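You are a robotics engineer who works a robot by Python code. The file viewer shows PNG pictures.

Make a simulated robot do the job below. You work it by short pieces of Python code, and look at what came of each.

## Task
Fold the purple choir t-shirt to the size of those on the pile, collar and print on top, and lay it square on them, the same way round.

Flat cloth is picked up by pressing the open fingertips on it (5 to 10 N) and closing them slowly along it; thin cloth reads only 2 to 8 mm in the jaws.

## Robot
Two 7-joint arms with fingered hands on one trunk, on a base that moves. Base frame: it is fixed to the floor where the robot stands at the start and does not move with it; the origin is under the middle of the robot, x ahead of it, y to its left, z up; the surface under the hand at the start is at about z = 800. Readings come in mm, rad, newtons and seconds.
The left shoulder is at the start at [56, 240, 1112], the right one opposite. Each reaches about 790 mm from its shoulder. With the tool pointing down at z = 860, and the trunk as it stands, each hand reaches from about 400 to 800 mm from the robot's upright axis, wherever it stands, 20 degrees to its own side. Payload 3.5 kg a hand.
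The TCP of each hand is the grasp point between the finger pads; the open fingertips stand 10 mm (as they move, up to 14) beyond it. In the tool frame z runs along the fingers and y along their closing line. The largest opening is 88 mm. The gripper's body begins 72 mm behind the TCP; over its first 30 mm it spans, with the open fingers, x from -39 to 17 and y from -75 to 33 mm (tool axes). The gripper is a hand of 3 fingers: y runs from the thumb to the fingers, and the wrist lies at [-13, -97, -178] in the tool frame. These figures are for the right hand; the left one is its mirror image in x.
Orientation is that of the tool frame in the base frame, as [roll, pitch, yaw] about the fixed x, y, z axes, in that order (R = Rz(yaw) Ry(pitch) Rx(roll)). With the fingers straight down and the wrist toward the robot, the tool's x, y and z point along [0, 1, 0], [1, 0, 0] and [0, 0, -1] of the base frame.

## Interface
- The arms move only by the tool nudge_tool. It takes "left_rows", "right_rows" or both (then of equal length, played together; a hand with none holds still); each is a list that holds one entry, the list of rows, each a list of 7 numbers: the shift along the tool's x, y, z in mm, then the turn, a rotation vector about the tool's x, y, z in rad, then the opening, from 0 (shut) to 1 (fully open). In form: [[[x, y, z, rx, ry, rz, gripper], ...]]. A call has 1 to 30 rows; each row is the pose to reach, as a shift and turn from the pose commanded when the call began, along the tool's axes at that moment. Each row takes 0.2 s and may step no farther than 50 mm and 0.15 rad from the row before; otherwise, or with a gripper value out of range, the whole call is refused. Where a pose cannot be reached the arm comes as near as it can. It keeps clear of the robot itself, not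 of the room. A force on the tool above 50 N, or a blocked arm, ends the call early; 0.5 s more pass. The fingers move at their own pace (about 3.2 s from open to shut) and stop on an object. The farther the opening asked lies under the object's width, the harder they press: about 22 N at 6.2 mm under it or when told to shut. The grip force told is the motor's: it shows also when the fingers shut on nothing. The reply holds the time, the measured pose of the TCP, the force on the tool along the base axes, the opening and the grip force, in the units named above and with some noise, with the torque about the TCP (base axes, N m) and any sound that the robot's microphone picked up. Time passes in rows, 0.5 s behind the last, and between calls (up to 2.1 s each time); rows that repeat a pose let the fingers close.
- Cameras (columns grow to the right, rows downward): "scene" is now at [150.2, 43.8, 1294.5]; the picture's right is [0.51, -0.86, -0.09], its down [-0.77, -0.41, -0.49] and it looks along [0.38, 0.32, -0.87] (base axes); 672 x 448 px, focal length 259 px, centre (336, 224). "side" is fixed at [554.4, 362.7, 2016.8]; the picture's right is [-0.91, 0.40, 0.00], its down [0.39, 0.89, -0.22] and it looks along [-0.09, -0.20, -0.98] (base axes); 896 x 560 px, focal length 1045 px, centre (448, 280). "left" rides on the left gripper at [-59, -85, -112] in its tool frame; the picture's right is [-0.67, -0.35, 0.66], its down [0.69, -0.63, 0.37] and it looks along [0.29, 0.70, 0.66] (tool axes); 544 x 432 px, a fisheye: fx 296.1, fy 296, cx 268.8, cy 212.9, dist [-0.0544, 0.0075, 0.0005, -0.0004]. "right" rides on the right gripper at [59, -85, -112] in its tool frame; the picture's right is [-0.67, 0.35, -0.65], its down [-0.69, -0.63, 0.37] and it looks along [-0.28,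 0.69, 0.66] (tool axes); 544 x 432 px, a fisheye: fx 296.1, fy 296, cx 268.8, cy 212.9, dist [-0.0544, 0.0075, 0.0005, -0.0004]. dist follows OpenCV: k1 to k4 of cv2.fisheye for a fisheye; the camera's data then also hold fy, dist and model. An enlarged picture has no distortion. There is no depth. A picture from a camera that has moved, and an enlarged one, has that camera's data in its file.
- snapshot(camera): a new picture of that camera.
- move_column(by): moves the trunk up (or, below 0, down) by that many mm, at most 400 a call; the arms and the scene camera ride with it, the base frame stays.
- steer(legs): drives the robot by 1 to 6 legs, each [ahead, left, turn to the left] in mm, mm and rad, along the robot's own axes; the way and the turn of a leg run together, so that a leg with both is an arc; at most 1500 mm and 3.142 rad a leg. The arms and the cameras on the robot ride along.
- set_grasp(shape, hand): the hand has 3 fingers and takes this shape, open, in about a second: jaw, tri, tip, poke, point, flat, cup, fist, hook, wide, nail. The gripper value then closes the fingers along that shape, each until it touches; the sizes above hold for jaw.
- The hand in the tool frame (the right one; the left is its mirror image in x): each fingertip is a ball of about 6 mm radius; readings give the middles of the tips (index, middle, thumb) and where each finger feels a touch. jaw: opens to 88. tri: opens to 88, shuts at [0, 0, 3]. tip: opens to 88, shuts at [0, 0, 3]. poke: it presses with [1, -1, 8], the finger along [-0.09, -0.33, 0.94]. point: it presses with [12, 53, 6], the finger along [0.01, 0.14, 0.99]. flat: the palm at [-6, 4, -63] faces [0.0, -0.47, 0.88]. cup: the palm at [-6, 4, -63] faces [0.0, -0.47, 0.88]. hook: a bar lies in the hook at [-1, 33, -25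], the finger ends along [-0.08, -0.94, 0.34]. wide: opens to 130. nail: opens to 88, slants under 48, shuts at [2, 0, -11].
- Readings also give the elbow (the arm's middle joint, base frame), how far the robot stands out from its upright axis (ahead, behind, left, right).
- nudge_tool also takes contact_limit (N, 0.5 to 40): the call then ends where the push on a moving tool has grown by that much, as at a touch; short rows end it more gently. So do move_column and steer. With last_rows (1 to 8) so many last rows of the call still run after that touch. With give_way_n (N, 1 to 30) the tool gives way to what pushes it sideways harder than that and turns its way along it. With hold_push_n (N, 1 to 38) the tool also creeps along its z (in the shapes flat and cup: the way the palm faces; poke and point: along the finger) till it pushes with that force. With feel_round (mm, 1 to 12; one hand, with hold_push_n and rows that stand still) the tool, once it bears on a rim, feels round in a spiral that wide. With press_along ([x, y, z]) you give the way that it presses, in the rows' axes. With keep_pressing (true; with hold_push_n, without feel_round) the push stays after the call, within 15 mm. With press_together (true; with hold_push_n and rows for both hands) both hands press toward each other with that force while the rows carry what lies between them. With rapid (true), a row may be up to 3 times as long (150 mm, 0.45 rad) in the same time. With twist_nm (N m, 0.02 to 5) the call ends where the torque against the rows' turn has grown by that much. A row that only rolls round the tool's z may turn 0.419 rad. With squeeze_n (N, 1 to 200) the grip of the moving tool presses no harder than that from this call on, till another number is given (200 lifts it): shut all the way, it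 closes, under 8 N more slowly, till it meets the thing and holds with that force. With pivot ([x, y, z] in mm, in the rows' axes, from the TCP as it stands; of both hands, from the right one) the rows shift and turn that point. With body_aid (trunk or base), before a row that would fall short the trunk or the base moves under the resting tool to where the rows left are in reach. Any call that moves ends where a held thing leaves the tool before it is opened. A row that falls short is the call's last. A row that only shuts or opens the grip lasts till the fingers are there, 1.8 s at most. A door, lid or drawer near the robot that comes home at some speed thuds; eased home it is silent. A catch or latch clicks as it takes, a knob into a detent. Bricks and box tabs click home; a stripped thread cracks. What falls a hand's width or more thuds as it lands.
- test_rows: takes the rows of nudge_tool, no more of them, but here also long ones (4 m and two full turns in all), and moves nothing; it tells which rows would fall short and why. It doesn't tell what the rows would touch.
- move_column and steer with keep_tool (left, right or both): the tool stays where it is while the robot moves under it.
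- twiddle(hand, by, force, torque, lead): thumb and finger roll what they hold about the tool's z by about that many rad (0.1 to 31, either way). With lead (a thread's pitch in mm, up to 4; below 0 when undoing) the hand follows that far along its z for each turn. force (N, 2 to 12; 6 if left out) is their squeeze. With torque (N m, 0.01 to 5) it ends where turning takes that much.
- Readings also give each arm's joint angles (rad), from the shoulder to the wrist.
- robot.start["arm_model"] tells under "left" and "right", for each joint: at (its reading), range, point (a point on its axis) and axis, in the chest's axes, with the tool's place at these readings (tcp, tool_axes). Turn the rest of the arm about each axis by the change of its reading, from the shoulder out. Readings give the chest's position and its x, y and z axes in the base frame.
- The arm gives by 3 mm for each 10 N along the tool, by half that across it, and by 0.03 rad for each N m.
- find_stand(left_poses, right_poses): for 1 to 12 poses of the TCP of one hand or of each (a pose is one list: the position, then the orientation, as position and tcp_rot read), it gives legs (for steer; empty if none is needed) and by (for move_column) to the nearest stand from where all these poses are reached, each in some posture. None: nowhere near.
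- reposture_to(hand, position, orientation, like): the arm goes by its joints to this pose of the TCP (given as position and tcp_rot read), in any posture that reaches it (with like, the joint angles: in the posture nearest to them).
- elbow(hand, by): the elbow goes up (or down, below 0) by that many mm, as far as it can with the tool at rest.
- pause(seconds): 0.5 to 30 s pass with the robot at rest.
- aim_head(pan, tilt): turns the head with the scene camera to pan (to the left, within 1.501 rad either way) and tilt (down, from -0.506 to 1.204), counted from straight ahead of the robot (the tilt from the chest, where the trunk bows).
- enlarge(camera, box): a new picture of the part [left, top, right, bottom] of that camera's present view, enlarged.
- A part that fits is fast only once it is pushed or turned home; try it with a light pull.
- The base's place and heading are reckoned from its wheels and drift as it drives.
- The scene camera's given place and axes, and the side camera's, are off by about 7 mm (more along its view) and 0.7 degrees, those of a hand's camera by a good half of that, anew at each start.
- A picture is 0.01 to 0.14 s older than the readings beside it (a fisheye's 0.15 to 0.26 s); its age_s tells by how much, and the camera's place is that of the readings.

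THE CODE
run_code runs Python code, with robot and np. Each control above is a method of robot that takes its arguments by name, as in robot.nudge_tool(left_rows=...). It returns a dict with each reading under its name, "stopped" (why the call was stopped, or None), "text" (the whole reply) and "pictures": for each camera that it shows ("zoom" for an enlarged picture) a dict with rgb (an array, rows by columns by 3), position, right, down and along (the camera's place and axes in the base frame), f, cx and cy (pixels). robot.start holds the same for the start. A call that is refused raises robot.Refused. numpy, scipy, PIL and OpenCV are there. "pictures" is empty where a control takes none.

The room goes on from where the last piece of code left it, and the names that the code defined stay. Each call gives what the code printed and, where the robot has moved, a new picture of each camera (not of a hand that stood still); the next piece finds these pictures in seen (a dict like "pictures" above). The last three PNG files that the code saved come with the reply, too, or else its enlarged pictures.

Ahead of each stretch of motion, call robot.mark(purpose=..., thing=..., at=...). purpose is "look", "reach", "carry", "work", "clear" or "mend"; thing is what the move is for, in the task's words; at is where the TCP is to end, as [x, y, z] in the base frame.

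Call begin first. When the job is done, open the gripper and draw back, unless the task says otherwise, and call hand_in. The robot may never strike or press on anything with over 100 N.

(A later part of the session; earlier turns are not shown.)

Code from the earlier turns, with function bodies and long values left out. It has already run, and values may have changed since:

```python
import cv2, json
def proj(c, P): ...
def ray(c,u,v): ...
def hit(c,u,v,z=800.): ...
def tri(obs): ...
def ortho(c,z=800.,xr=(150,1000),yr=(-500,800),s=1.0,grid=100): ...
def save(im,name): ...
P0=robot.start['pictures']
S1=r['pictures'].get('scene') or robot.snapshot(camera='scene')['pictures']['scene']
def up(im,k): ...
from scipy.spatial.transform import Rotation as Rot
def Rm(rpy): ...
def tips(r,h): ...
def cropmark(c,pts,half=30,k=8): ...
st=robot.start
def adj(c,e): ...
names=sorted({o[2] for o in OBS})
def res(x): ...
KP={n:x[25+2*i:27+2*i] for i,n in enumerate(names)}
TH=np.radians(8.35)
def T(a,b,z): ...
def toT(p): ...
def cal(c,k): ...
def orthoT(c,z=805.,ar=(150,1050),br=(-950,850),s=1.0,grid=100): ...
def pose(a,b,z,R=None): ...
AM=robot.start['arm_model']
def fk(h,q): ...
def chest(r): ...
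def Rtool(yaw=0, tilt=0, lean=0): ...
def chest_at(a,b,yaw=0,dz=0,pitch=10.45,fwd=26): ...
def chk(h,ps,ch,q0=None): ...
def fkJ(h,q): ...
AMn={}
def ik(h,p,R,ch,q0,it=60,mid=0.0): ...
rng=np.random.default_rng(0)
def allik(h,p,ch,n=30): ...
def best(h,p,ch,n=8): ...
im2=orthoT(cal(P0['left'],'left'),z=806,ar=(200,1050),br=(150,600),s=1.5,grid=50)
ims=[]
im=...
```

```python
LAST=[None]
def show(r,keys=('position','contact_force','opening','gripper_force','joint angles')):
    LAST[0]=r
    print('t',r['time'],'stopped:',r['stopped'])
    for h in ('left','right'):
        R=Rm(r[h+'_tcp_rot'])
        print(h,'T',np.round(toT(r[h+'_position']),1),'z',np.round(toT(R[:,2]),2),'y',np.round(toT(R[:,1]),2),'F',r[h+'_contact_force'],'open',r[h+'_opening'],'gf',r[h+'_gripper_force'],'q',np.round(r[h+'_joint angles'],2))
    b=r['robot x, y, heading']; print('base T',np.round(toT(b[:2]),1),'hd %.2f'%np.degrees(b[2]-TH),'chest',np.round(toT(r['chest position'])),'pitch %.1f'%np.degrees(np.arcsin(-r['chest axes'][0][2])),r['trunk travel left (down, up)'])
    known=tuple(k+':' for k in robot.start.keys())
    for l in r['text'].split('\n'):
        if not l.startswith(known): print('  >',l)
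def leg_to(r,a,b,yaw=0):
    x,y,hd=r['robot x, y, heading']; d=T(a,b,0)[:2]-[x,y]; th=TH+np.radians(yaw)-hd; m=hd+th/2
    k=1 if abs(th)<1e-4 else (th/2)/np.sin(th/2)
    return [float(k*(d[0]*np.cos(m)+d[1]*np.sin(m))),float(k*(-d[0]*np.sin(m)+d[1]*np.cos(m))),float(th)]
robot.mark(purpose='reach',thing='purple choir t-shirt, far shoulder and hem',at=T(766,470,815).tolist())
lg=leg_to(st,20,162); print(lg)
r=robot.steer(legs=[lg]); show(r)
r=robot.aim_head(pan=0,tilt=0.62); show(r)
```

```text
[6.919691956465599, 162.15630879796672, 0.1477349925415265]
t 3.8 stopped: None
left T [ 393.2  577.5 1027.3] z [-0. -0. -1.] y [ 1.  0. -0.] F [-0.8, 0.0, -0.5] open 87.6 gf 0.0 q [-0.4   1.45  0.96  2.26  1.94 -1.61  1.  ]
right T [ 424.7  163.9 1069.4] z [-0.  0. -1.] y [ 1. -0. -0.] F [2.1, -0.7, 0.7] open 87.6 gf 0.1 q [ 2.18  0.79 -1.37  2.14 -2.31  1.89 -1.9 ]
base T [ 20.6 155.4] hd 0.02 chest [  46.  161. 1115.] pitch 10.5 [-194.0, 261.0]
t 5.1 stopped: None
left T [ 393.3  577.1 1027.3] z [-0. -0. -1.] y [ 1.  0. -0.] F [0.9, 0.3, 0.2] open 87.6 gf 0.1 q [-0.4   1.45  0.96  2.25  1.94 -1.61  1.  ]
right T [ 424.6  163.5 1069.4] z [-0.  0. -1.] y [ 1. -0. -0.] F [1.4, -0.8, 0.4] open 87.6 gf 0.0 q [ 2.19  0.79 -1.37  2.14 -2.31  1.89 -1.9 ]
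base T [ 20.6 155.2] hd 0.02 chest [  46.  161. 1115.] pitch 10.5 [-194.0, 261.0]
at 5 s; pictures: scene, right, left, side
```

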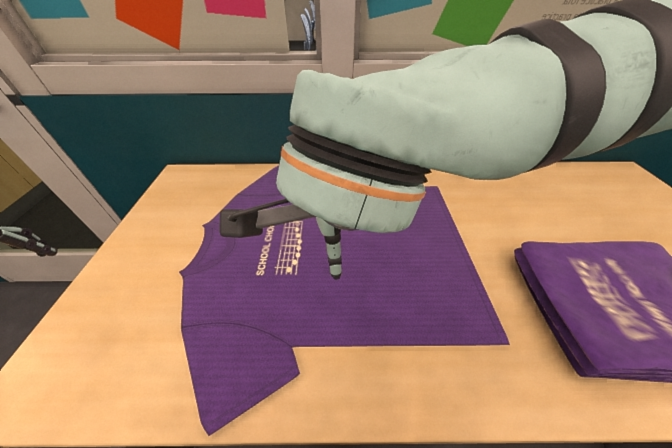

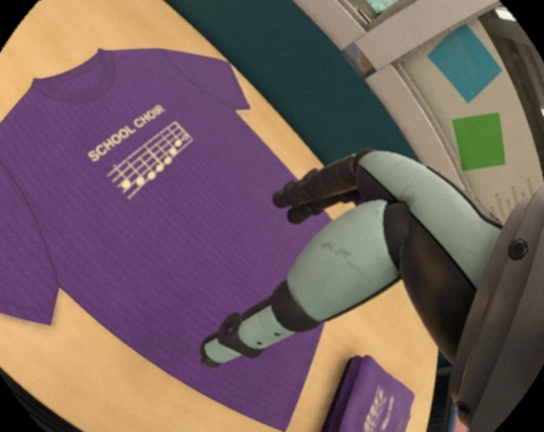

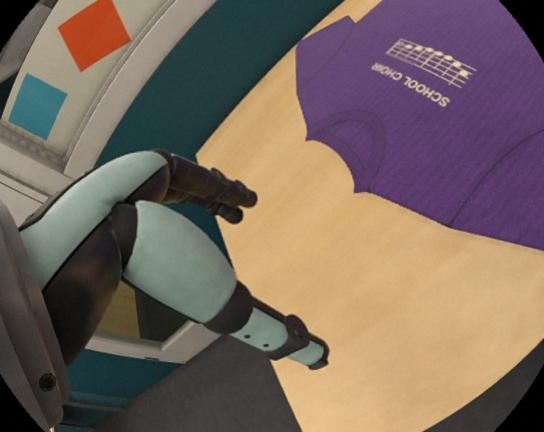

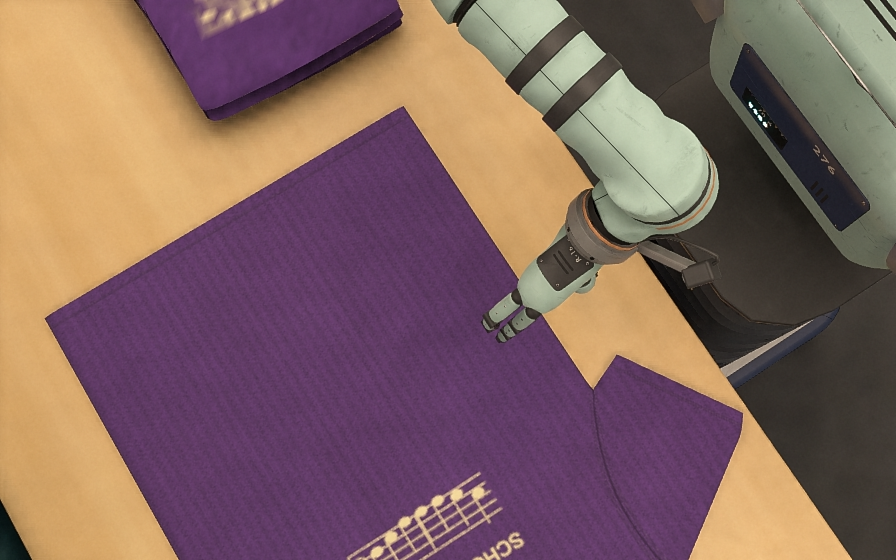

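```python
from scipy.interpolate import PchipInterpolator, CubicSpline
from scipy.spatial.transform import Slerp
def cur(r,h): return np.array(r[h+'_position']),Rm(r[h+'_tcp_rot'])
def torows(p0,R0,seq):
    return [[*map(float,R0.T@(p-p0)),*map(float,Rot.from_matrix(R0.T@R).as_rotvec()),float(np.clip(g,0,1))] for p,R,g in seq]
def curve(p0,R0,g0,wps):
    # wps: (a,b,z,(yaw,tilt,lean),g); returns f(s), s in 0..len(wps)
    P=np.array([p0]+[T(*w[:3]) for w in wps]); Rs=Rot.from_matrix([R0]+[Rtool(*w[3]) for w in wps]); G=[g0]+[w[4] for w in wps]
    return P,Rs,G
def plan(r,L=None,Rr=None,step=38,rot=0.11,ease=0.25,n=None,g0=None,start=None):
    C={}
    for h,w in (('left',L),('right',Rr)):
        if w is not None:
            p0,R0=cur(r,h) if start is None else start[h]; C[h]=(p0,R0)+curve(p0,R0,GR[h] if g0 is None else g0,w)
    seg=np.max([np.maximum(np.linalg.norm(np.diff(c[2],axis=0),axis=1)/step,(c[3][:-1].inv()*c[3][1:]).magnitude()/rot) for c in C.values()],0)
    s=np.concatenate([[0],np.cumsum(np.maximum(seg,0.3))]); 
    N=n or int(np.ceil(s[-1]/(1-ease/2)))
    tt=np.linspace(0,1,1001); v=np.minimum(1,np.minimum(tt,1-tt)/max(ease/2,1e-6)+0.05); u=np.cumsum(v); u=(u-u[0])/(u[-1]-u[0])
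    ss=np.interp(np.arange(1,N+1)/N,tt,u)*s[-1]; ss=np.clip(ss,0,s[-1]); out={}
    for h,(p0,R0,P,Rs,G) in C.items():
        ps=PchipInterpolator(s,P)(ss); rs=Slerp(s,Rs)(ss).as_matrix(); gs=np.interp(ss,s,G)
        out[h+'_rows']=[torows(p0,R0,list(zip(ps,rs,gs)))]
    return out
GR={'left':1.0,'right':1.0}
def go(rows,**kw):
    r=robot.nudge_tool(**rows,**kw)
    for h in GR:
        if h+'_rows' in rows: GR[h]=rows[h+'_rows'][0][-1][6]
    show(r); return r
def markT(im,pts,ar,br,s,col=(255,0,0)):
    for p in pts: cv2.circle(im,(int((br[1]-p[1])*s),int((ar[1]-p[0])*s)),3,col,-1)
    return im
ar,br=(200,1050),(-300,620)
ims=[markT(orthoT(cal(seen[k],k),z=806,ar=ar,br=br,s=0.9),[toT(KP[n]) for n in names],ar,br,0.9) for k in ('scene','side','left','right')]
save(np.vstack([np.hstack(ims[:2]),np.hstack(ims[2:])]),'a.png')
rows=plan(r,[(640,490,930,(0,0,0),.65),(766,470,835,(0,0,0),.6)],[(640,-90,950,(0,0,0),.65),(766,-145,835,(0,0,0),.6)])
print(len(rows['left_rows'][0])); print(robot.test_rows(**rows)['text'])
```

```text
17
left hand would fall short: row 12, 13, 14, 15, 16, 17 (row 12: joint 1, 2 at its end (1 is at the shoulder); short by 32.0 mm and 0.0 rad; another posture of the arm reaches the last pose; with body_aid the robot looks for a place from which the rows are in reach)
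right hand would fall short: row 17 (row 17: joint 7 at its end (1 is at the shoulder); short by 8.0 mm and 0.0 rad; another posture of the arm reaches the last pose; with body_aid the robot looks for a place from which the rows are in reach)
left fingertips at the last pose, as now bent (base frame): [[738.0, 578.0, 835.0], [737.0, 592.0, 834.0], [639.0, 568.0, 836.0]]
right fingertips at the last pose, as now bent (base frame): [[826.0, -21.0, 835.0], [829.0, -35.0, 834.0], [729.0, -40.0, 836.0]]
at 5 s; pictures: scene, side, a.png
```

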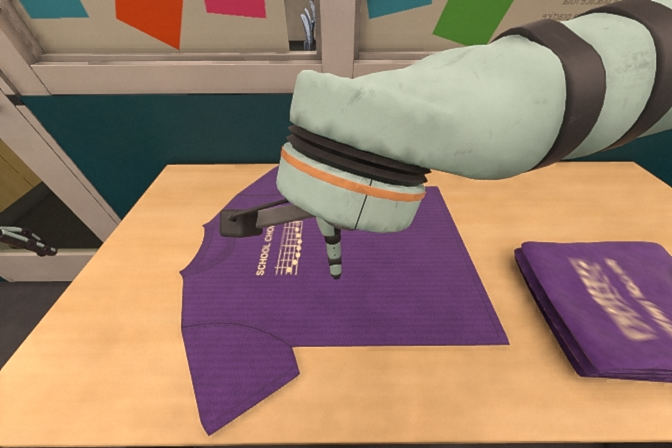

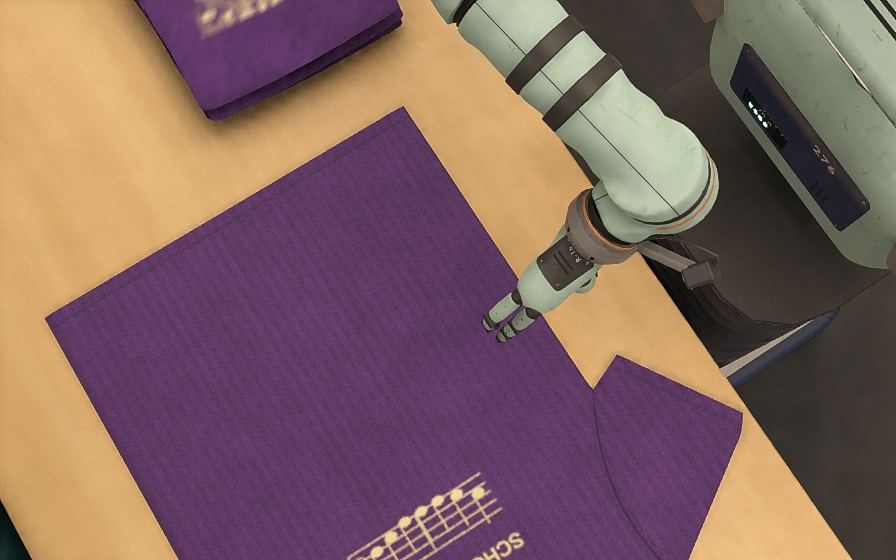

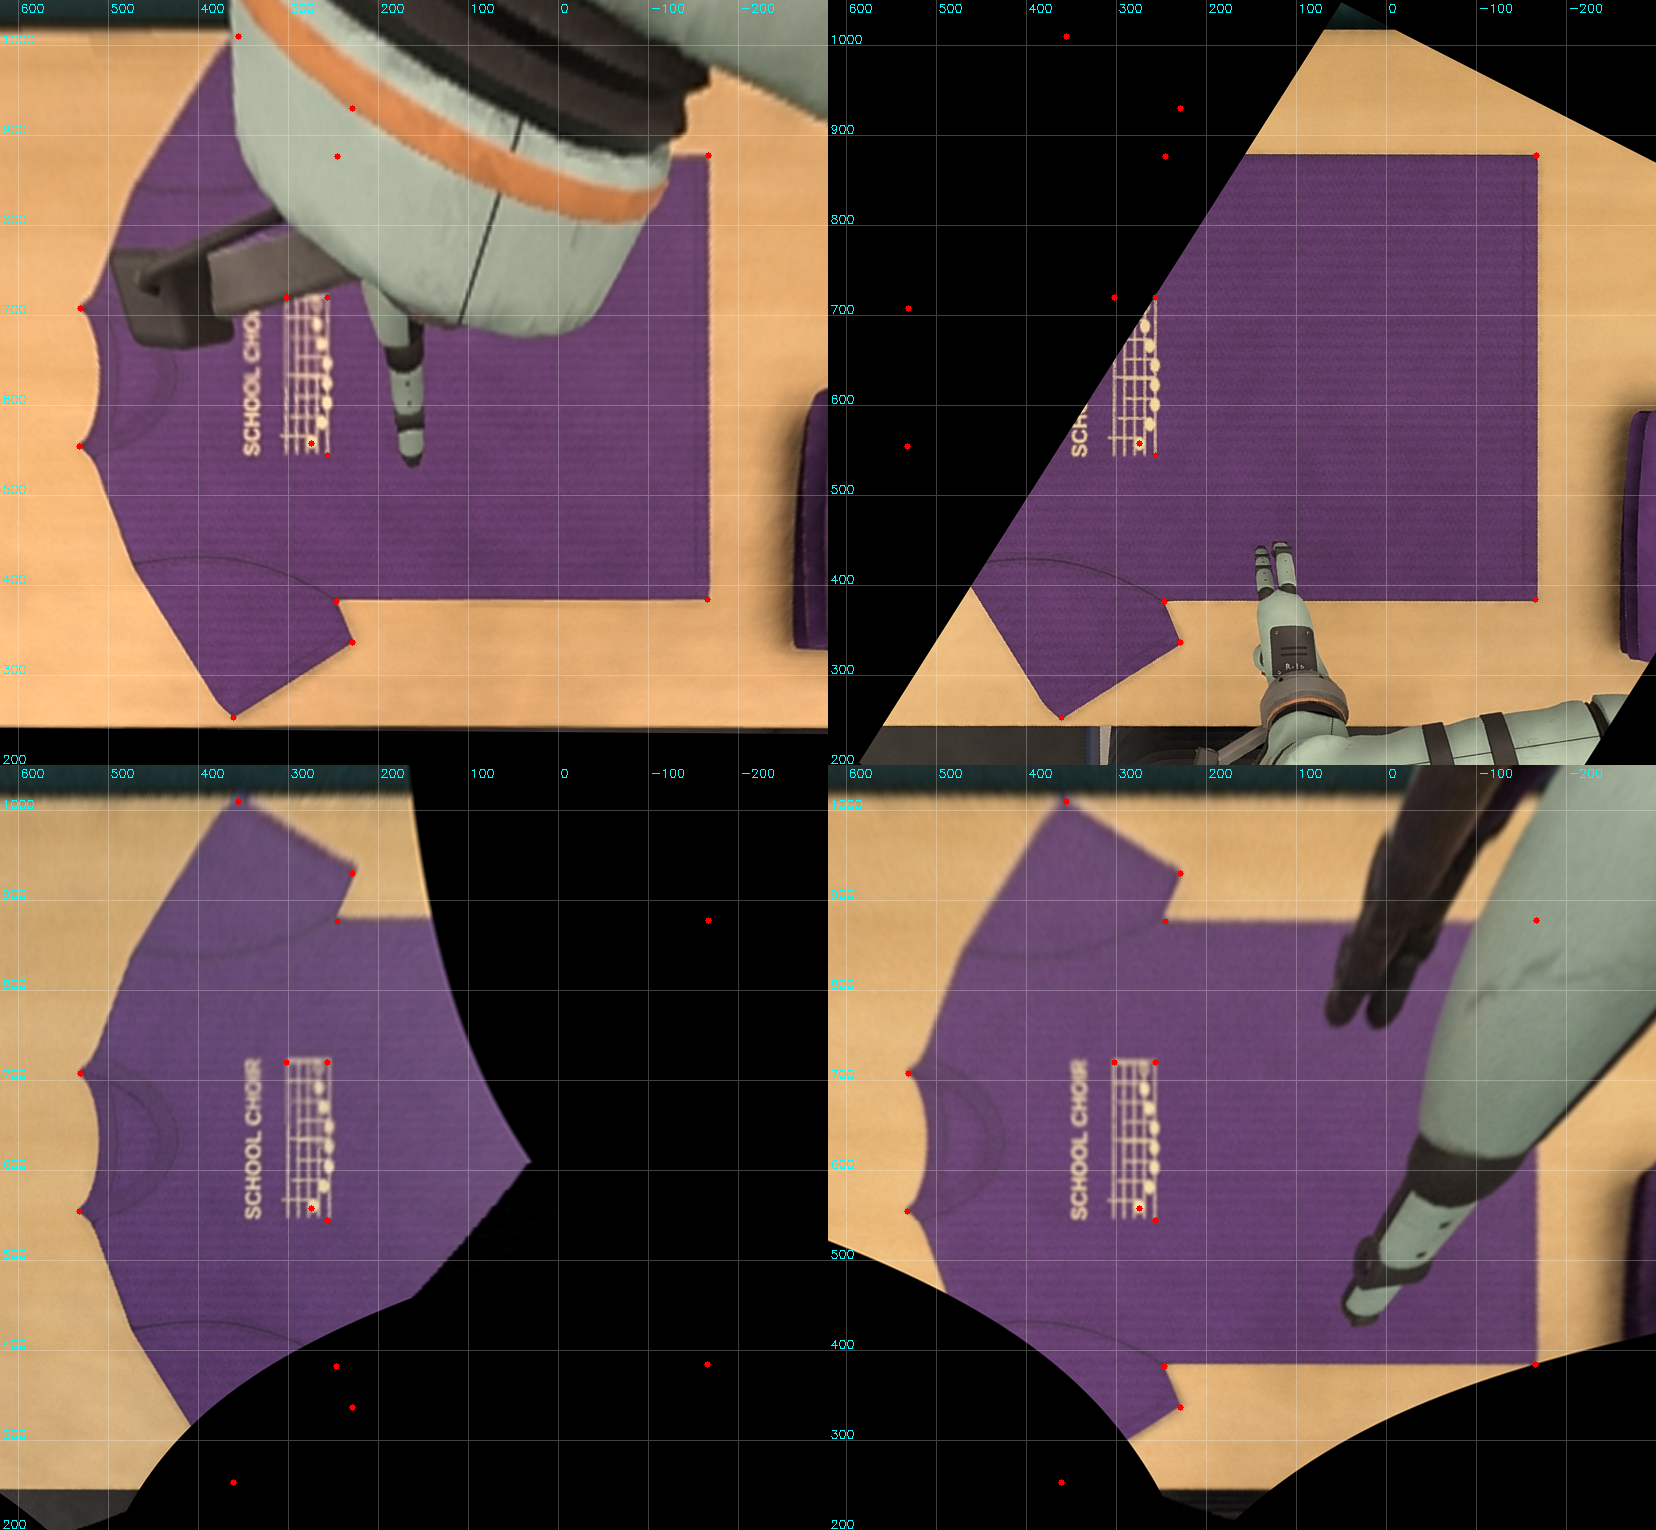

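```python
def densify(ps,st_=25):
    out=[ps[0]]
    for p,q in zip(ps[:-1],ps[1:]):
        p=np.array(p,float);q=np.array(q,float); n=int(max(np.linalg.norm(q[:3]-p[:3])/st_,np.abs(q[3:6]-p[3:6]).max()/6,np.abs(q[6:]-p[6:]).max()/st_ if len(p)>6 else 0,1))
        out+=[p+(q-p)*k/n for k in range(1,n+1)]
    return out
def follow(h,q,ps,dz=0,verbose=False):
    # ps: (a,b,z,yaw,tilt,lean,base_a,base_b)
    rg=AMn[h]['rg']; worst=0; marg=9; Q=[]
    for p in densify(ps):
        q,e,el=ik(h,T(*p[:3]),Rtool(*p[3:6]),chest_at(p[6],p[7],dz=dz),q,it=25)
        worst=max(worst,e); m=np.minimum(q-rg[:,0],rg[:,1]-q); m[3]=9; marg=min(marg,m.min()); Q.append(q)
        if verbose: print(np.round(p),'%.1f'%e,np.round(q,2),np.round(toT(el)))
    Q=np.array(Q); return worst,marg,np.abs(np.diff(Q,axis=0)).max(),q
def path1(b):
    return [(766,b,840,0,0,0,20,155),(766,b,812,0,0,0,20,155),(766,b,900,0,10,0,20,155),(775,b,1050,0,35,0,20,155),(800,b,1200,0,55,0,20,155),(845,b,1325,0,65,0,20,155),
     (775,b,1225,0,55,0,20,155),(700,b,1150,0,40,0,20,155),(565,b,1018,0,20,0,20,155),(455,b,1018,0,20,0,-90,155),(382,b,905,0,20,0,-90,155),(332,b,818,0,25,0,-90,155)]
r=LAST[0]; CAND={}
for h,b in (('left',470),('right',-145)):
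    o=[c for c in allik(h,(766,b,840,0,0,0),chest_at(20,155),60) if c[0]<1]; L=[]
    for e,q,el in o:
        w,m,j,qe=follow(h,q,path1(b)); L.append((w,m,j,np.abs(q-r[h+'_joint angles']).sum(),q,el,qe))
    L.sort(key=lambda t:(round(t[0]/5),-t[1])); CAND[h]=L
    print(h,r[h+'_joint angles'])
    for t in L[:12]: print('  err %.1f marg %.2f jump %.2f dist %.1f'%t[:4],np.round(t[4],2),np.round(toT(t[5])),np.round(t[6],2))
```

```text
left [-0.403, 1.454, 0.96, 2.253, 1.944, -1.611, 0.995]
  err 0.0 marg 0.96 jump 0.29 dist 7.8 [ 1.32  0.62 -0.69  0.53  1.27 -1.03  0.37] [ 383.  479. 1045.] [-0.02  1.32 -0.43  2.37  0.08 -1.02  1.73]
  err 0.0 marg 0.92 jump 0.29 dist 7.7 [ 1.29  0.56 -0.41  0.53  1.06 -1.1   0.33] [ 382.  471. 1034.] [-0.18  0.83 -0.07  2.36  0.35 -0.99  1.03]
  err 0.0 marg 0.89 jump 0.29 dist 7.9 [ 1.35  0.66 -0.86  0.53  1.39 -0.99  0.39] [ 384.  483. 1052.] [ 0.26  1.52 -0.8   2.38 -0.01 -1.09  2.06]
  err 0.0 marg 0.89 jump 0.29 dist 7.7 [ 1.27  0.52 -0.22  0.53  0.91 -1.14  0.3 ] [ 383.  463. 1028.] [-0.18  0.57  0.06  2.36  0.51 -1.04  0.68]
  err 0.0 marg 0.87 jump 0.29 dist 7.7 [ 1.27  0.5  -0.15  0.53  0.86 -1.15  0.28] [ 383.  460. 1026.] [-0.17  0.48  0.1   2.36  0.55 -1.07  0.58]
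  err 0.0 marg 0.74 jump 0.29 dist 8.0 [ 1.41  0.69 -1.12  0.54  1.58 -0.91  0.4 ] [ 385.  486. 1064.] [ 0.61  1.6  -1.22  2.39 -0.06 -1.16  2.26]
  err 0.0 marg 0.73 jump 0.29 dist 8.0 [ 1.41  0.69 -1.14  0.54  1.6  -0.9   0.4 ] [ 386.  486. 1065.] [ 0.63  1.6  -1.25  2.4  -0.07 -1.16  2.27]
  err 0.0 marg 0.46 jump 0.29 dist 8.7 [ 1.55  0.71 -1.7   0.54  2.06 -0.73  0.34] [ 391.  482. 1091.] [ 1.29  1.59 -2.01  2.39 -0.12 -1.28  2.54]
  err 0.0 marg 0.31 jump 0.29 dist 7.8 [ 1.27  0.39  0.26  0.53  0.53 -1.2   0.17] [ 385.  441. 1020.] [-0.04 -0.09  0.4   2.37  0.79 -1.33 -0.02]
  err 0.0 marg 0.20 jump 0.29 dist 7.8 [ 1.28  0.37  0.34  0.53  0.46 -1.21  0.15] [ 385.  437. 1020.] [ 0.02 -0.2   0.49  2.37  0.82 -1.39 -0.12]
  err 0.0 marg 0.14 jump 0.49 dist 9.2 [ 1.59  0.7  -1.88  0.54  2.24 -0.68  0.29] [ 393.  477. 1099.] [ 1.43  1.56 -2.18  2.39 -0.13 -1.31  2.61]
  err 0.0 marg 0.13 jump 0.49 dist 9.2 [ 1.59  0.7  -1.88  0.54  2.23 -0.68  0.29] [ 393.  477. 1099.] [ 1.43  1.56 -2.18  2.39 -0.13 -1.31  2.61]
right [2.187, 0.789, -1.368, 2.142, -2.311, 1.89, -1.902]
  err 0.0 marg 0.89 jump 0.25 dist 12.4 [ 1.27  0.53 -0.34  0.58  0.97 -1.15  0.38] [ 382. -156. 1025.] [-0.15  0.7  -0.07  2.38  0.37 -1.06  0.93]
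  err 0.0 marg 0.89 jump 0.25 dist 12.4 [ 1.27  0.52 -0.32  0.58  0.96 -1.15  0.38] [ 382. -156. 1024.] [-0.15  0.68 -0.06  2.38  0.38 -1.06  0.9 ]
  err 0.0 marg 0.89 jump 0.25 dist 11.9 [ 1.37  0.66 -0.97  0.59  1.42 -0.97  0.47] [ 385. -176. 1054.] [ 0.43  1.5  -0.98  2.41  0.02 -1.2   2.12]
  err 0.0 marg 0.86 jump 0.25 dist 11.8 [ 1.38  0.67 -1.    0.59  1.44 -0.97  0.48] [ 385. -176. 1056.] [ 0.46  1.51 -1.02  2.41  0.02 -1.21  2.14]
  err 0.0 marg 0.75 jump 0.25 dist 11.7 [ 1.42  0.69 -1.16  0.59  1.56 -0.91  0.48] [ 386. -178. 1065.] [ 0.67  1.55 -1.27  2.42 -0.01 -1.24  2.25]
  err 0.0 marg 0.72 jump 0.25 dist 12.5 [ 1.25  0.45 -0.05  0.58  0.75 -1.2   0.31] [ 382. -142. 1016.] [-0.14  0.32  0.11  2.38  0.55 -1.14  0.46]
  err 0.0 marg 0.71 jump 0.25 dist 12.5 [ 1.25  0.44 -0.05  0.58  0.74 -1.2   0.31] [ 382. -142. 1016.] [-0.14  0.31  0.11  2.38  0.55 -1.15  0.46]
  err 0.0 marg 0.63 jump 0.25 dist 11.5 [ 1.48  0.71 -1.39  0.59  1.73 -0.84  0.48] [ 389. -177. 1078.] [ 0.94  1.57 -1.59  2.42 -0.03 -1.29  2.38]
  err 0.0 marg 0.51 jump 0.25 dist 11.7 [ 1.54  0.71 -1.61  0.59  1.9  -0.76  0.45] [ 391. -175. 1089.] [ 1.19  1.55 -1.88  2.42 -0.05 -1.34  2.49]
  err 0.0 marg 0.48 jump 0.25 dist 11.8 [ 1.55  0.71 -1.67  0.59  1.95 -0.74  0.44] [ 392. -173. 1092.] [ 1.25  1.54 -1.95  2.42 -0.05 -1.35  2.52]
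  err 0.0 marg 0.22 jump 0.25 dist 12.6 [ 1.27  0.34  0.32  0.58  0.46 -1.24  0.2 ] [ 384. -122. 1012.] [-0.03 -0.18  0.38  2.39  0.73 -1.34 -0.06]
  err 0.0 marg 0.04 jump 0.25 dist 12.6 [ 1.31  0.25  0.67  0.58  0.17 -1.23  0.08] [ 387. -101. 1015.] [ 0.07 -0.36  0.53  2.39  0.78 -1.44 -0.24]
at 5 s; pictures: none, as the robot has not moved
```

```python
def repost(h,p,qseed):
    r=LAST[0]; R=Rtool(*p[3:]); q,e,el=ik(h,T(*p[:3]),R,chest(r),qseed); print(h,e,np.round(q,2))
    r=robot.reposture_to(hand=h,position=T(*p[:3]).tolist(),orientation=Rot.from_matrix(R).as_euler('xyz').tolist(),like=q.tolist()); show(r); return r
qn=[1.3,0.58,-0.5,0.55,1.12,-1.08,0.35]
robot.mark(purpose='reach',thing='purple choir t-shirt, far side of the hem',at=T(766,-145,812).tolist())
r=repost('right',(745,-140,930,0,0,0),qn)
robot.mark(purpose='reach',thing='purple choir t-shirt, far shoulder',at=T(766,470,812).tolist())
r=repost('left',(745,470,930,0,0,0),qn)
```

```text
right 0.0018514697436462111 [ 1.27  0.71 -0.46  0.94  1.2  -1.45  0.67]
t 9.1 stopped: None
left T [ 393.5  577.  1027.3] z [-0. -0. -1.] y [ 1.  0. -0.] F [0.1, -0.5, 0.4] open 87.6 gf 0.0 q [-0.4   1.45  0.96  2.26  1.94 -1.61  0.99]
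right T [ 747.  -139.4  928.7] z [ 0. -0. -1.] y [1. 0. 0.] F [2.5, -2.8, 1.1] open 87.9 gf 0.1 q [ 1.26  0.72 -0.45  0.96  1.2  -1.46  0.67]
base T [ 20.6 155.2] hd 0.02 chest [  47.  160. 1115.] pitch 10.5 [-194.0, 261.0]
left 0.0016155544157232073 [ 1.26  0.73 -0.45  0.93  1.21 -1.44  0.64]
t 12.4 stopped: None
left T [745.2 470.2 929.5] z [-0. -0. -1.] y [ 1.  0. -0.] F [0.4, 0.0, 0.7] open 87.6 gf 0.0 q [ 1.25  0.73 -0.43  0.96  1.21 -1.47  0.66]
right T [ 746.8 -140.2  928.4] z [ 0. -0. -1.] y [1. 0. 0.] F [-0.5, -1.7, 0.6] open 87.9 gf 0.1 q [ 1.25  0.72 -0.44  0.98  1.2  -1.47  0.68]
base T [ 20.6 155.2] hd 0.02 chest [  49.  159. 1115.] pitch 10.6 [-194.0, 261.0]
at 12 s; pictures: scene, right, left, side
```

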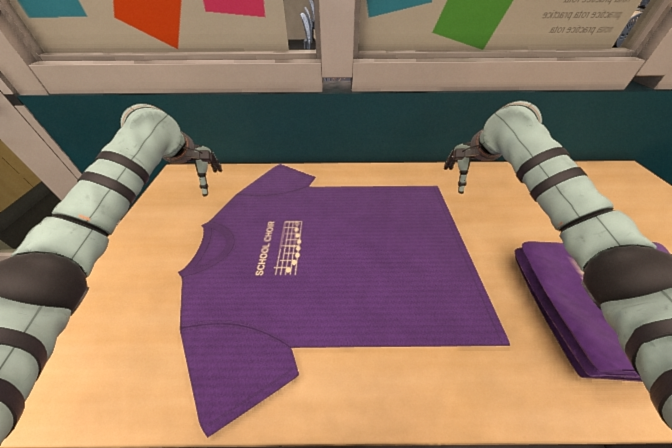

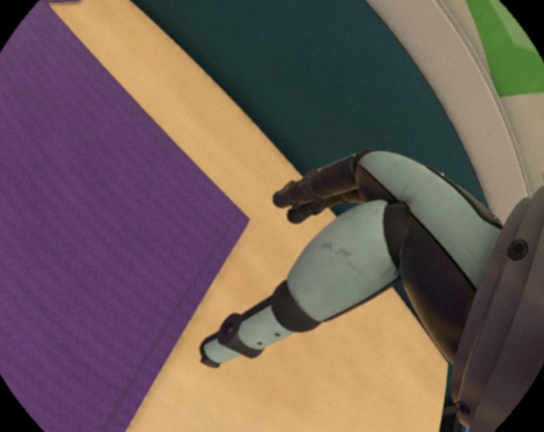

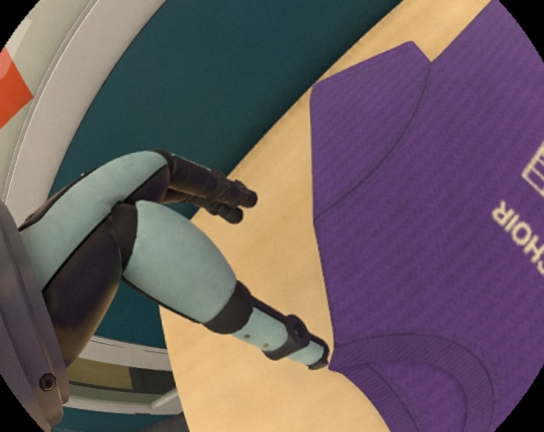

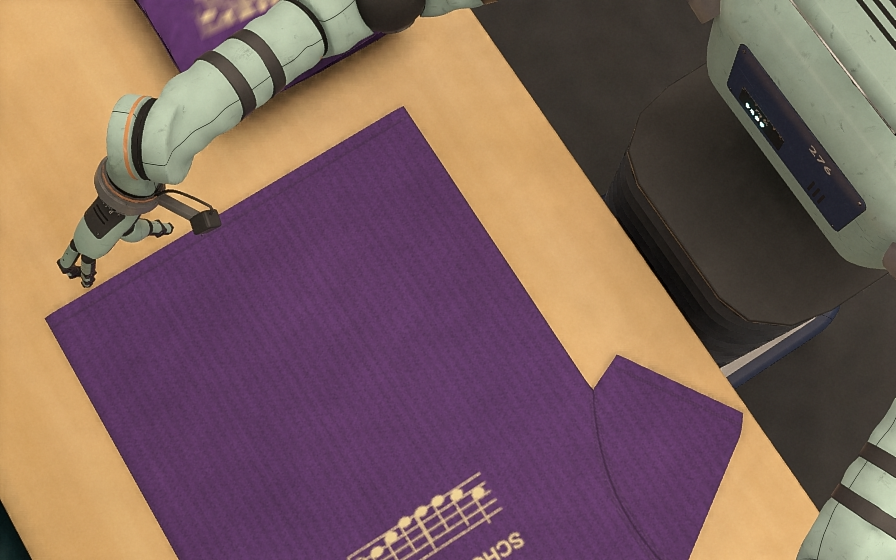

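```python
def tipsT(a,b,w,yaw=0):
    y=np.array([np.cos(np.radians(yaw)),np.sin(np.radians(yaw))]); x=np.array([-y[1],y[0]]); c=np.array([a,b])
    return [c+y*(w/2+6)+7*x,c+y*(w/2+6)-7*x,c-y*(w/2+6)]
ims=[]
for k,b in (('left',470),('right',-145)):
    ar,br=(620,950),(b-150,b+150)
    ims.append(markT(orthoT(cal(seen[k],k),z=805,ar=ar,br=br,s=2,grid=50),tipsT(765,b,52)+[toT(KP[n]) for n in names],ar,br,2))
save(np.hstack(ims),'a.png')
r=LAST[0]
def both(ws,bl,br_): return [(a,bl,z,(0,t,0),g) for a,z,t,g in ws],[(a,br_,z,(0,t,0),g) for a,z,t,g in ws]
rows=plan(r,*both([(765,850,0,.6),(765,806,0,.6),(765,900,10,0),(775,1050,35,0),(800,1200,55,0),(845,1325,65,0),(700,1150,40,0),(565,1018,20,0)],470,-145),step=50,rot=.15,n=30)
print(robot.test_rows(**rows)['text'])
```

```text
every row is in reach
left fingertips at the last pose, as now bent (base frame): [[537.0, 549.0, 1033.0], [536.0, 563.0, 1032.0], [444.0, 540.0, 1000.0]]
right fingertips at the last pose, as now bent (base frame): [[624.0, -50.0, 1035.0], [627.0, -63.0, 1034.0], [532.0, -68.0, 1002.0]]
at 12 s; pictures: scene, side, a.png
```

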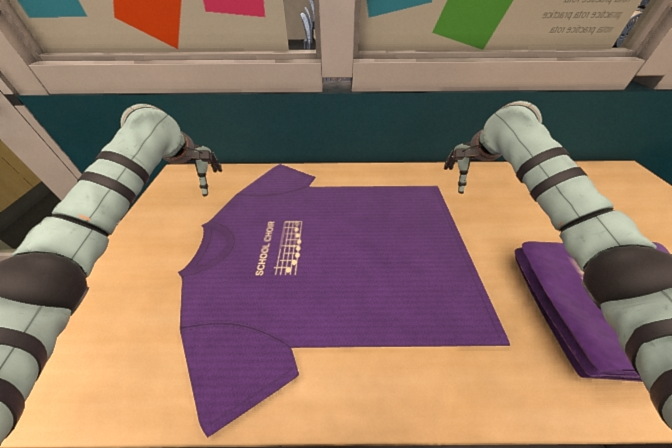

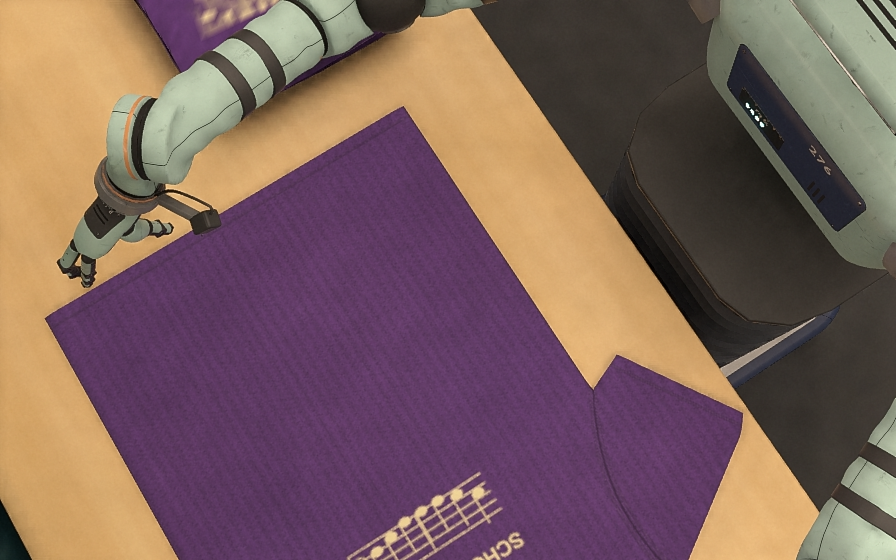

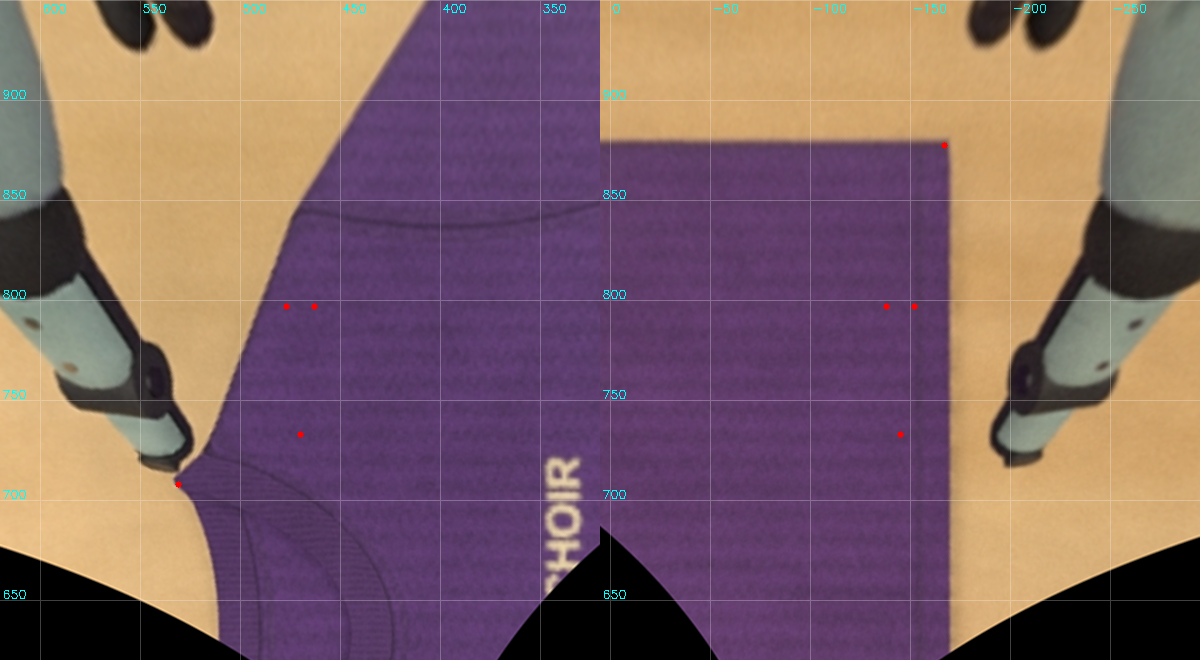

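```python
robot.mark(purpose='reach',thing='purple choir t-shirt, far fold line at shoulder and hem',at=T(765,470,815).tolist())
r=go(plan(LAST[0],*both([(763,870,0,.6),(765,828,0,.6)],470,-145),step=20,ease=.4))
def still(n,g,hands=('left','right')):
    gs=g if hasattr(g,'__len__') else [g]*n
    return {h+'_rows':[[[0,0,0,0,0,0,float(x)] for x in gs]] for h in hands}
r=go(still(7,.6),hold_push_n=7)
print(r['text'])
```

```text
t 15.0 stopped: None
left T [765.  469.6 829.2] z [ 0. -0. -1.] y [1. 0. 0.] F [0.6, -0.8, 0.2] open 52.8 gf 0.1 q [ 1.24  0.59 -0.47  0.63  1.08 -1.11  0.41]
right T [ 763.2 -145.   830.3] z [ 0. -0. -1.] y [ 1.   -0.01  0.  ] F [1.4, -2.5, 0.2] open 53.9 gf 0.0 q [ 1.23  0.6  -0.48  0.68  1.07 -1.13  0.46]
base T [ 20.6 155.2] hd 0.02 chest [  49.  159. 1115.] pitch 10.6 [-194.0, 261.0]
  > left joints allow a turn about the tool's z of: [0.175, -0.698]
  > right joints allow a turn about the tool's z of: [0.698, -0.175]
t 16.8 stopped: None
left T [765.3 469.4 815.9] z [ 0. -0. -1.] y [1. 0. 0.] F [0.4, 0.0, 2.3] open 52.8 gf 0.1 q [ 1.24  0.57 -0.47  0.58  1.07 -1.06  0.38]
right T [ 763.5 -144.8  816.9] z [-0. -0. -1.] y [ 1.   -0.01 -0.  ] F [0.2, -2.3, 1.0] open 53.9 gf 0.0 q [ 1.23  0.58 -0.49  0.63  1.06 -1.09  0.43]
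base T [ 20.6 155.2] hd 0.02 chest [  49.  159. 1115.] pitch 10.6 [-194.0, 261.0]
  > left_mean force: [0.31, -0.46, 1.66]
  > right_mean force: [0.4, -2.21, 1.08]
  > left joints allow a turn about the tool's z of: [0.175, -0.698]
  > right joints allow a turn about the tool's z of: [0.698, -0.175]
time: 16.8
left_position: [689.0, 575.6, 815.9]
left_tcp_rot: [3.14, 0.002, 1.717]
left_contact_force: [0.4, 0.0, 2.3]
left_mean force: [0.31, -0.46, 1.66]
left_torque: [-0.1, 0.05, 0.17]
left_opening: 52.8
left_gripper_force: 0.1
left_shape: jaw
left_fingertips: [[-4.3, 32.4, 3.7], [8.8, 31.8, 3.0], [-0.3, -32.4, 2.9]]
left_joint angles: [1.241, 0.571, -0.473, 0.585, 1.068, -1.065, 0.379]
left_elbow: [303.0, 531.0, 1020.0]
right_position: [776.4, -32.4, 816.9]
right_tcp_rot: [-3.14, 0.002, 1.71]
right_contact_force: [0.2, -2.3, 1.0]
right_mean force: [0.4, -2.21, 1.08]
right_torque: [0.1, 0.07, 0.05]
right_opening: 53.9
right_gripper_force: 0.0
right_shape: jaw
right_fingertips: [[5.2, 31.9, 4.1], [-8.7, 31.6, 2.9], [0.0, -32.4, 3.3]]
right_joint angles: [1.229, 0.578, -0.487, 0.634, 1.058, -1.091, 0.433]
right_elbow: [395.0, -109.0, 1017.0]
left joints allow a turn about the tool's z of: [0.175, -0.698]
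right joints allow a turn about the tool's z of: [0.698, -0.175]
trunk travel left (down, up): [-194.0, 261.0]
robot x, y, heading: [-2.2, 156.5, 0.146]
stands out: [800.0, 240.0, 400.0, 400.0]
chest position: [25.6, 164.5, 1114.6]
chest axes: [[0.9723, 0.1436, -0.1843], [-0.1461, 0.9893, 0.0], [0.1824, 0.027, 0.9829]]
head pan, tilt: [0.0, 0.621]
at 17 s; pictures: scene, right, left, side
```

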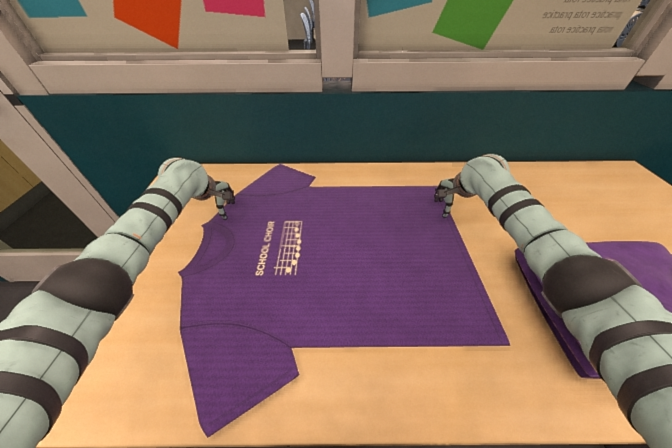

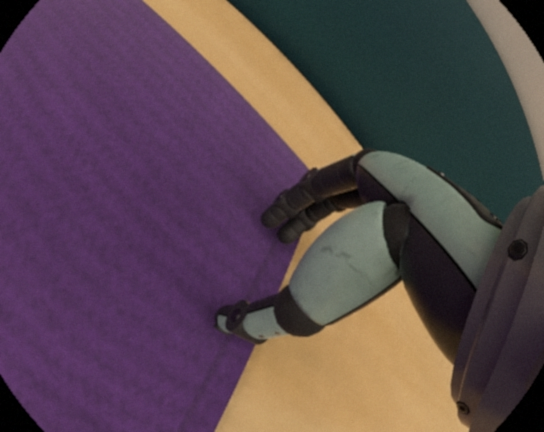

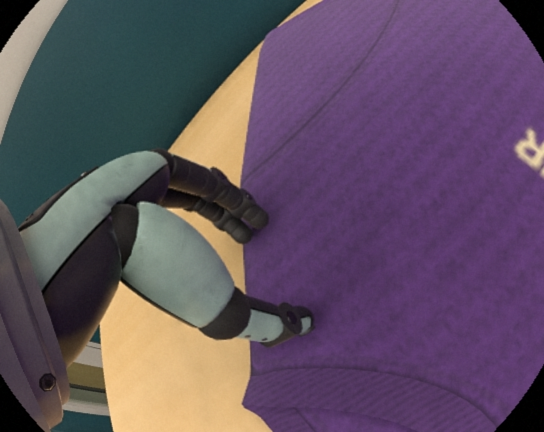

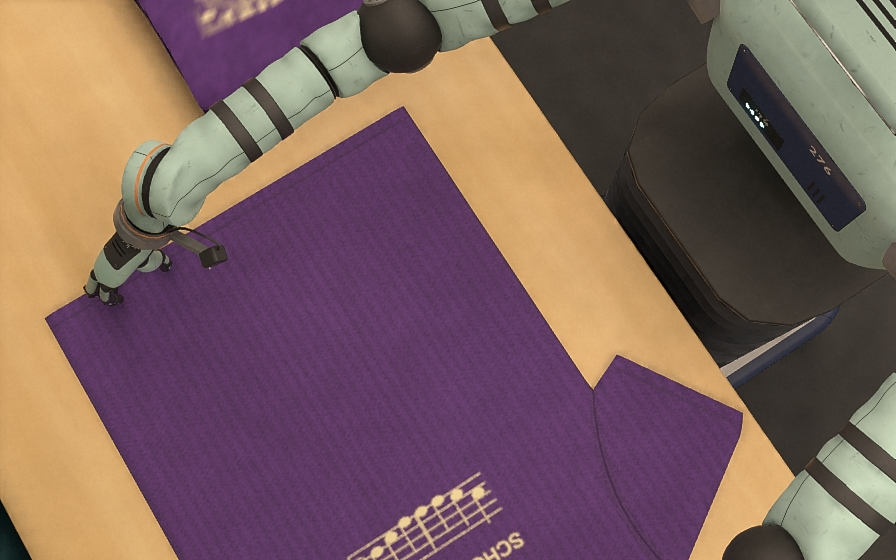

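```python
robot.mark(purpose='work',thing='purple choir t-shirt, pinch at the far fold line',at=T(765,470,813).tolist())
r=go(still(6,.6),hold_push_n=7)
if min(r['left_contact_force'][2],r['right_contact_force'][2])>4.5:
    r=go(still(16,list(np.linspace(.6,0,14))+[0,0]),hold_push_n=7)
    print(r['left_fingertips'],r['right_fingertips'])
```

```text
t 18.5 stopped: None
left T [765.4 469.6 811.2] z [ 0. -0. -1.] y [1. 0. 0.] F [-1.8, 0.2, 5.4] open 53.1 gf 0.0 q [ 1.25  0.56 -0.47  0.53  1.07 -1.03  0.34]
right T [ 762.9 -144.5  810.7] z [ 0.01 -0.   -1.  ] y [ 1.   -0.01  0.01] F [2.2, -2.8, 5.5] open 51.6 gf 0.1 q [ 1.23  0.56 -0.49  0.6   1.05 -1.06  0.41]
base T [ 20.6 155.2] hd 0.02 chest [  47.  159. 1115.] pitch 10.5 [-194.0, 261.0]
  > left_mean force: [-0.14, -0.2, 2.81]
  > right_mean force: [1.71, -2.62, 3.28]
  > left joints allow a turn about the tool's z of: [0.175, -0.698]
  > right joints allow a turn about the tool's z of: [0.698, -0.175]
t 24.8 stopped: None
left T [765.3 469.5 810.7] z [ 0.01 -0.   -1.  ] y [1.   0.   0.01] F [0.4, 0.8, 7.2] open 5.8 gf 22.2 q [ 1.25  0.55 -0.47  0.53  1.06 -1.03  0.34]
right T [ 762.9 -144.   809.9] z [ 0. -0. -1.] y [ 1.   -0.01  0.  ] F [1.1, -1.5, 7.2] open 4.3 gf 22.4 q [ 1.23  0.56 -0.49  0.59  1.05 -1.05  0.41]
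base T [ 20.6 155.2] hd 0.02 chest [  47.  159. 1115.] pitch 10.5 [-194.0, 261.0]
  > left_mean force: [0.16, -0.34, 6.59]
  > right_mean force: [2.1, -1.7, 6.81]
  > left joints allow a turn about the tool's z of: [0.0, -0.698]
  > right joints allow a turn about the tool's z of: [0.698, -0.175]
[[-7.5, 8.3, 2.9], [9.1, 8.2, 1.9], [-1.3, -6.3, 0.5]] [[10.8, 3.8, 2.1], [-9.5, 7.9, 1.8], [0.2, -3.9, 1.3]]
at 25 s; pictures: scene, right, left, side
```

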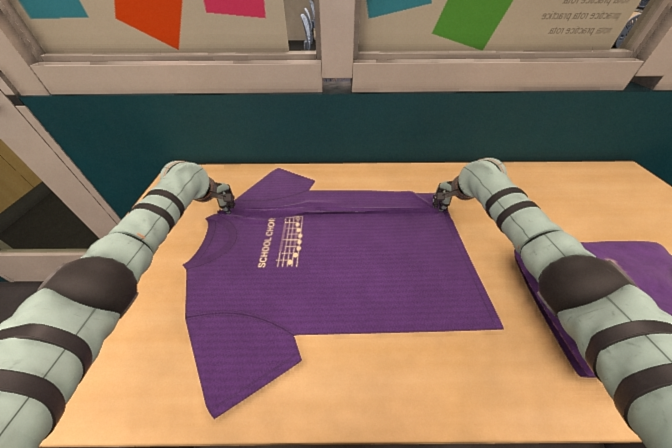

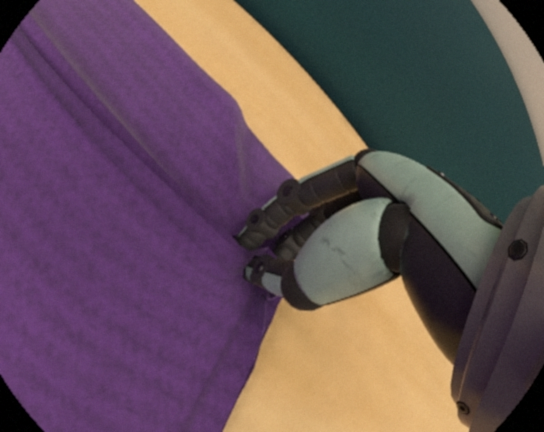

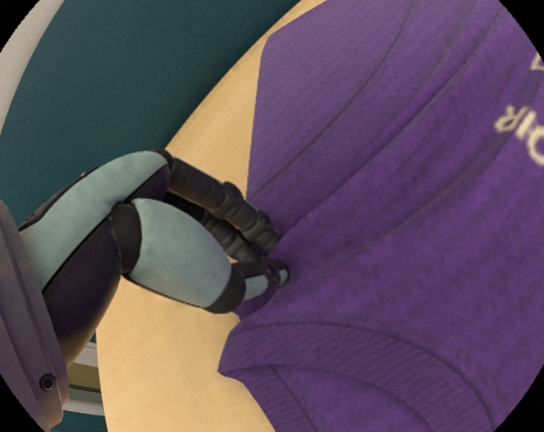

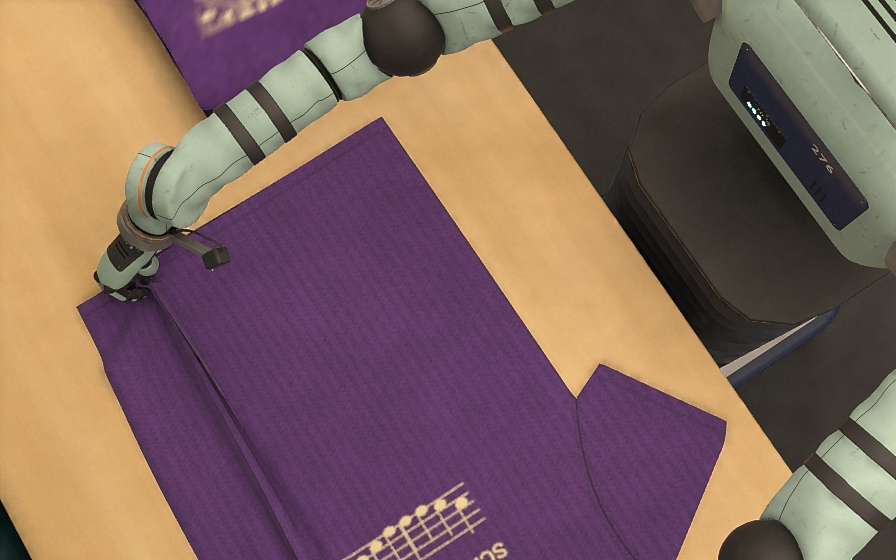

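```python
ar,br=(200,1050),(-300,620)
ims=[markT(orthoT(cal(seen[k],k),z=804,ar=ar,br=br,s=0.9),[toT(KP[n]) for n in names],ar,br,0.9) for k in ('scene','side')]
save(np.hstack(ims),'a.png')
a=robot.enlarge(camera='scene',box=[190,150,480,270])['pictures']['zoom']['rgb']; save(a,'b.png')
a=robot.enlarge(camera='side',box=[60,230,260,400])['pictures']['zoom']['rgb']; save(a,'c.png')
```

```text
at 25 s; pictures: a.png, b.png, c.png
```

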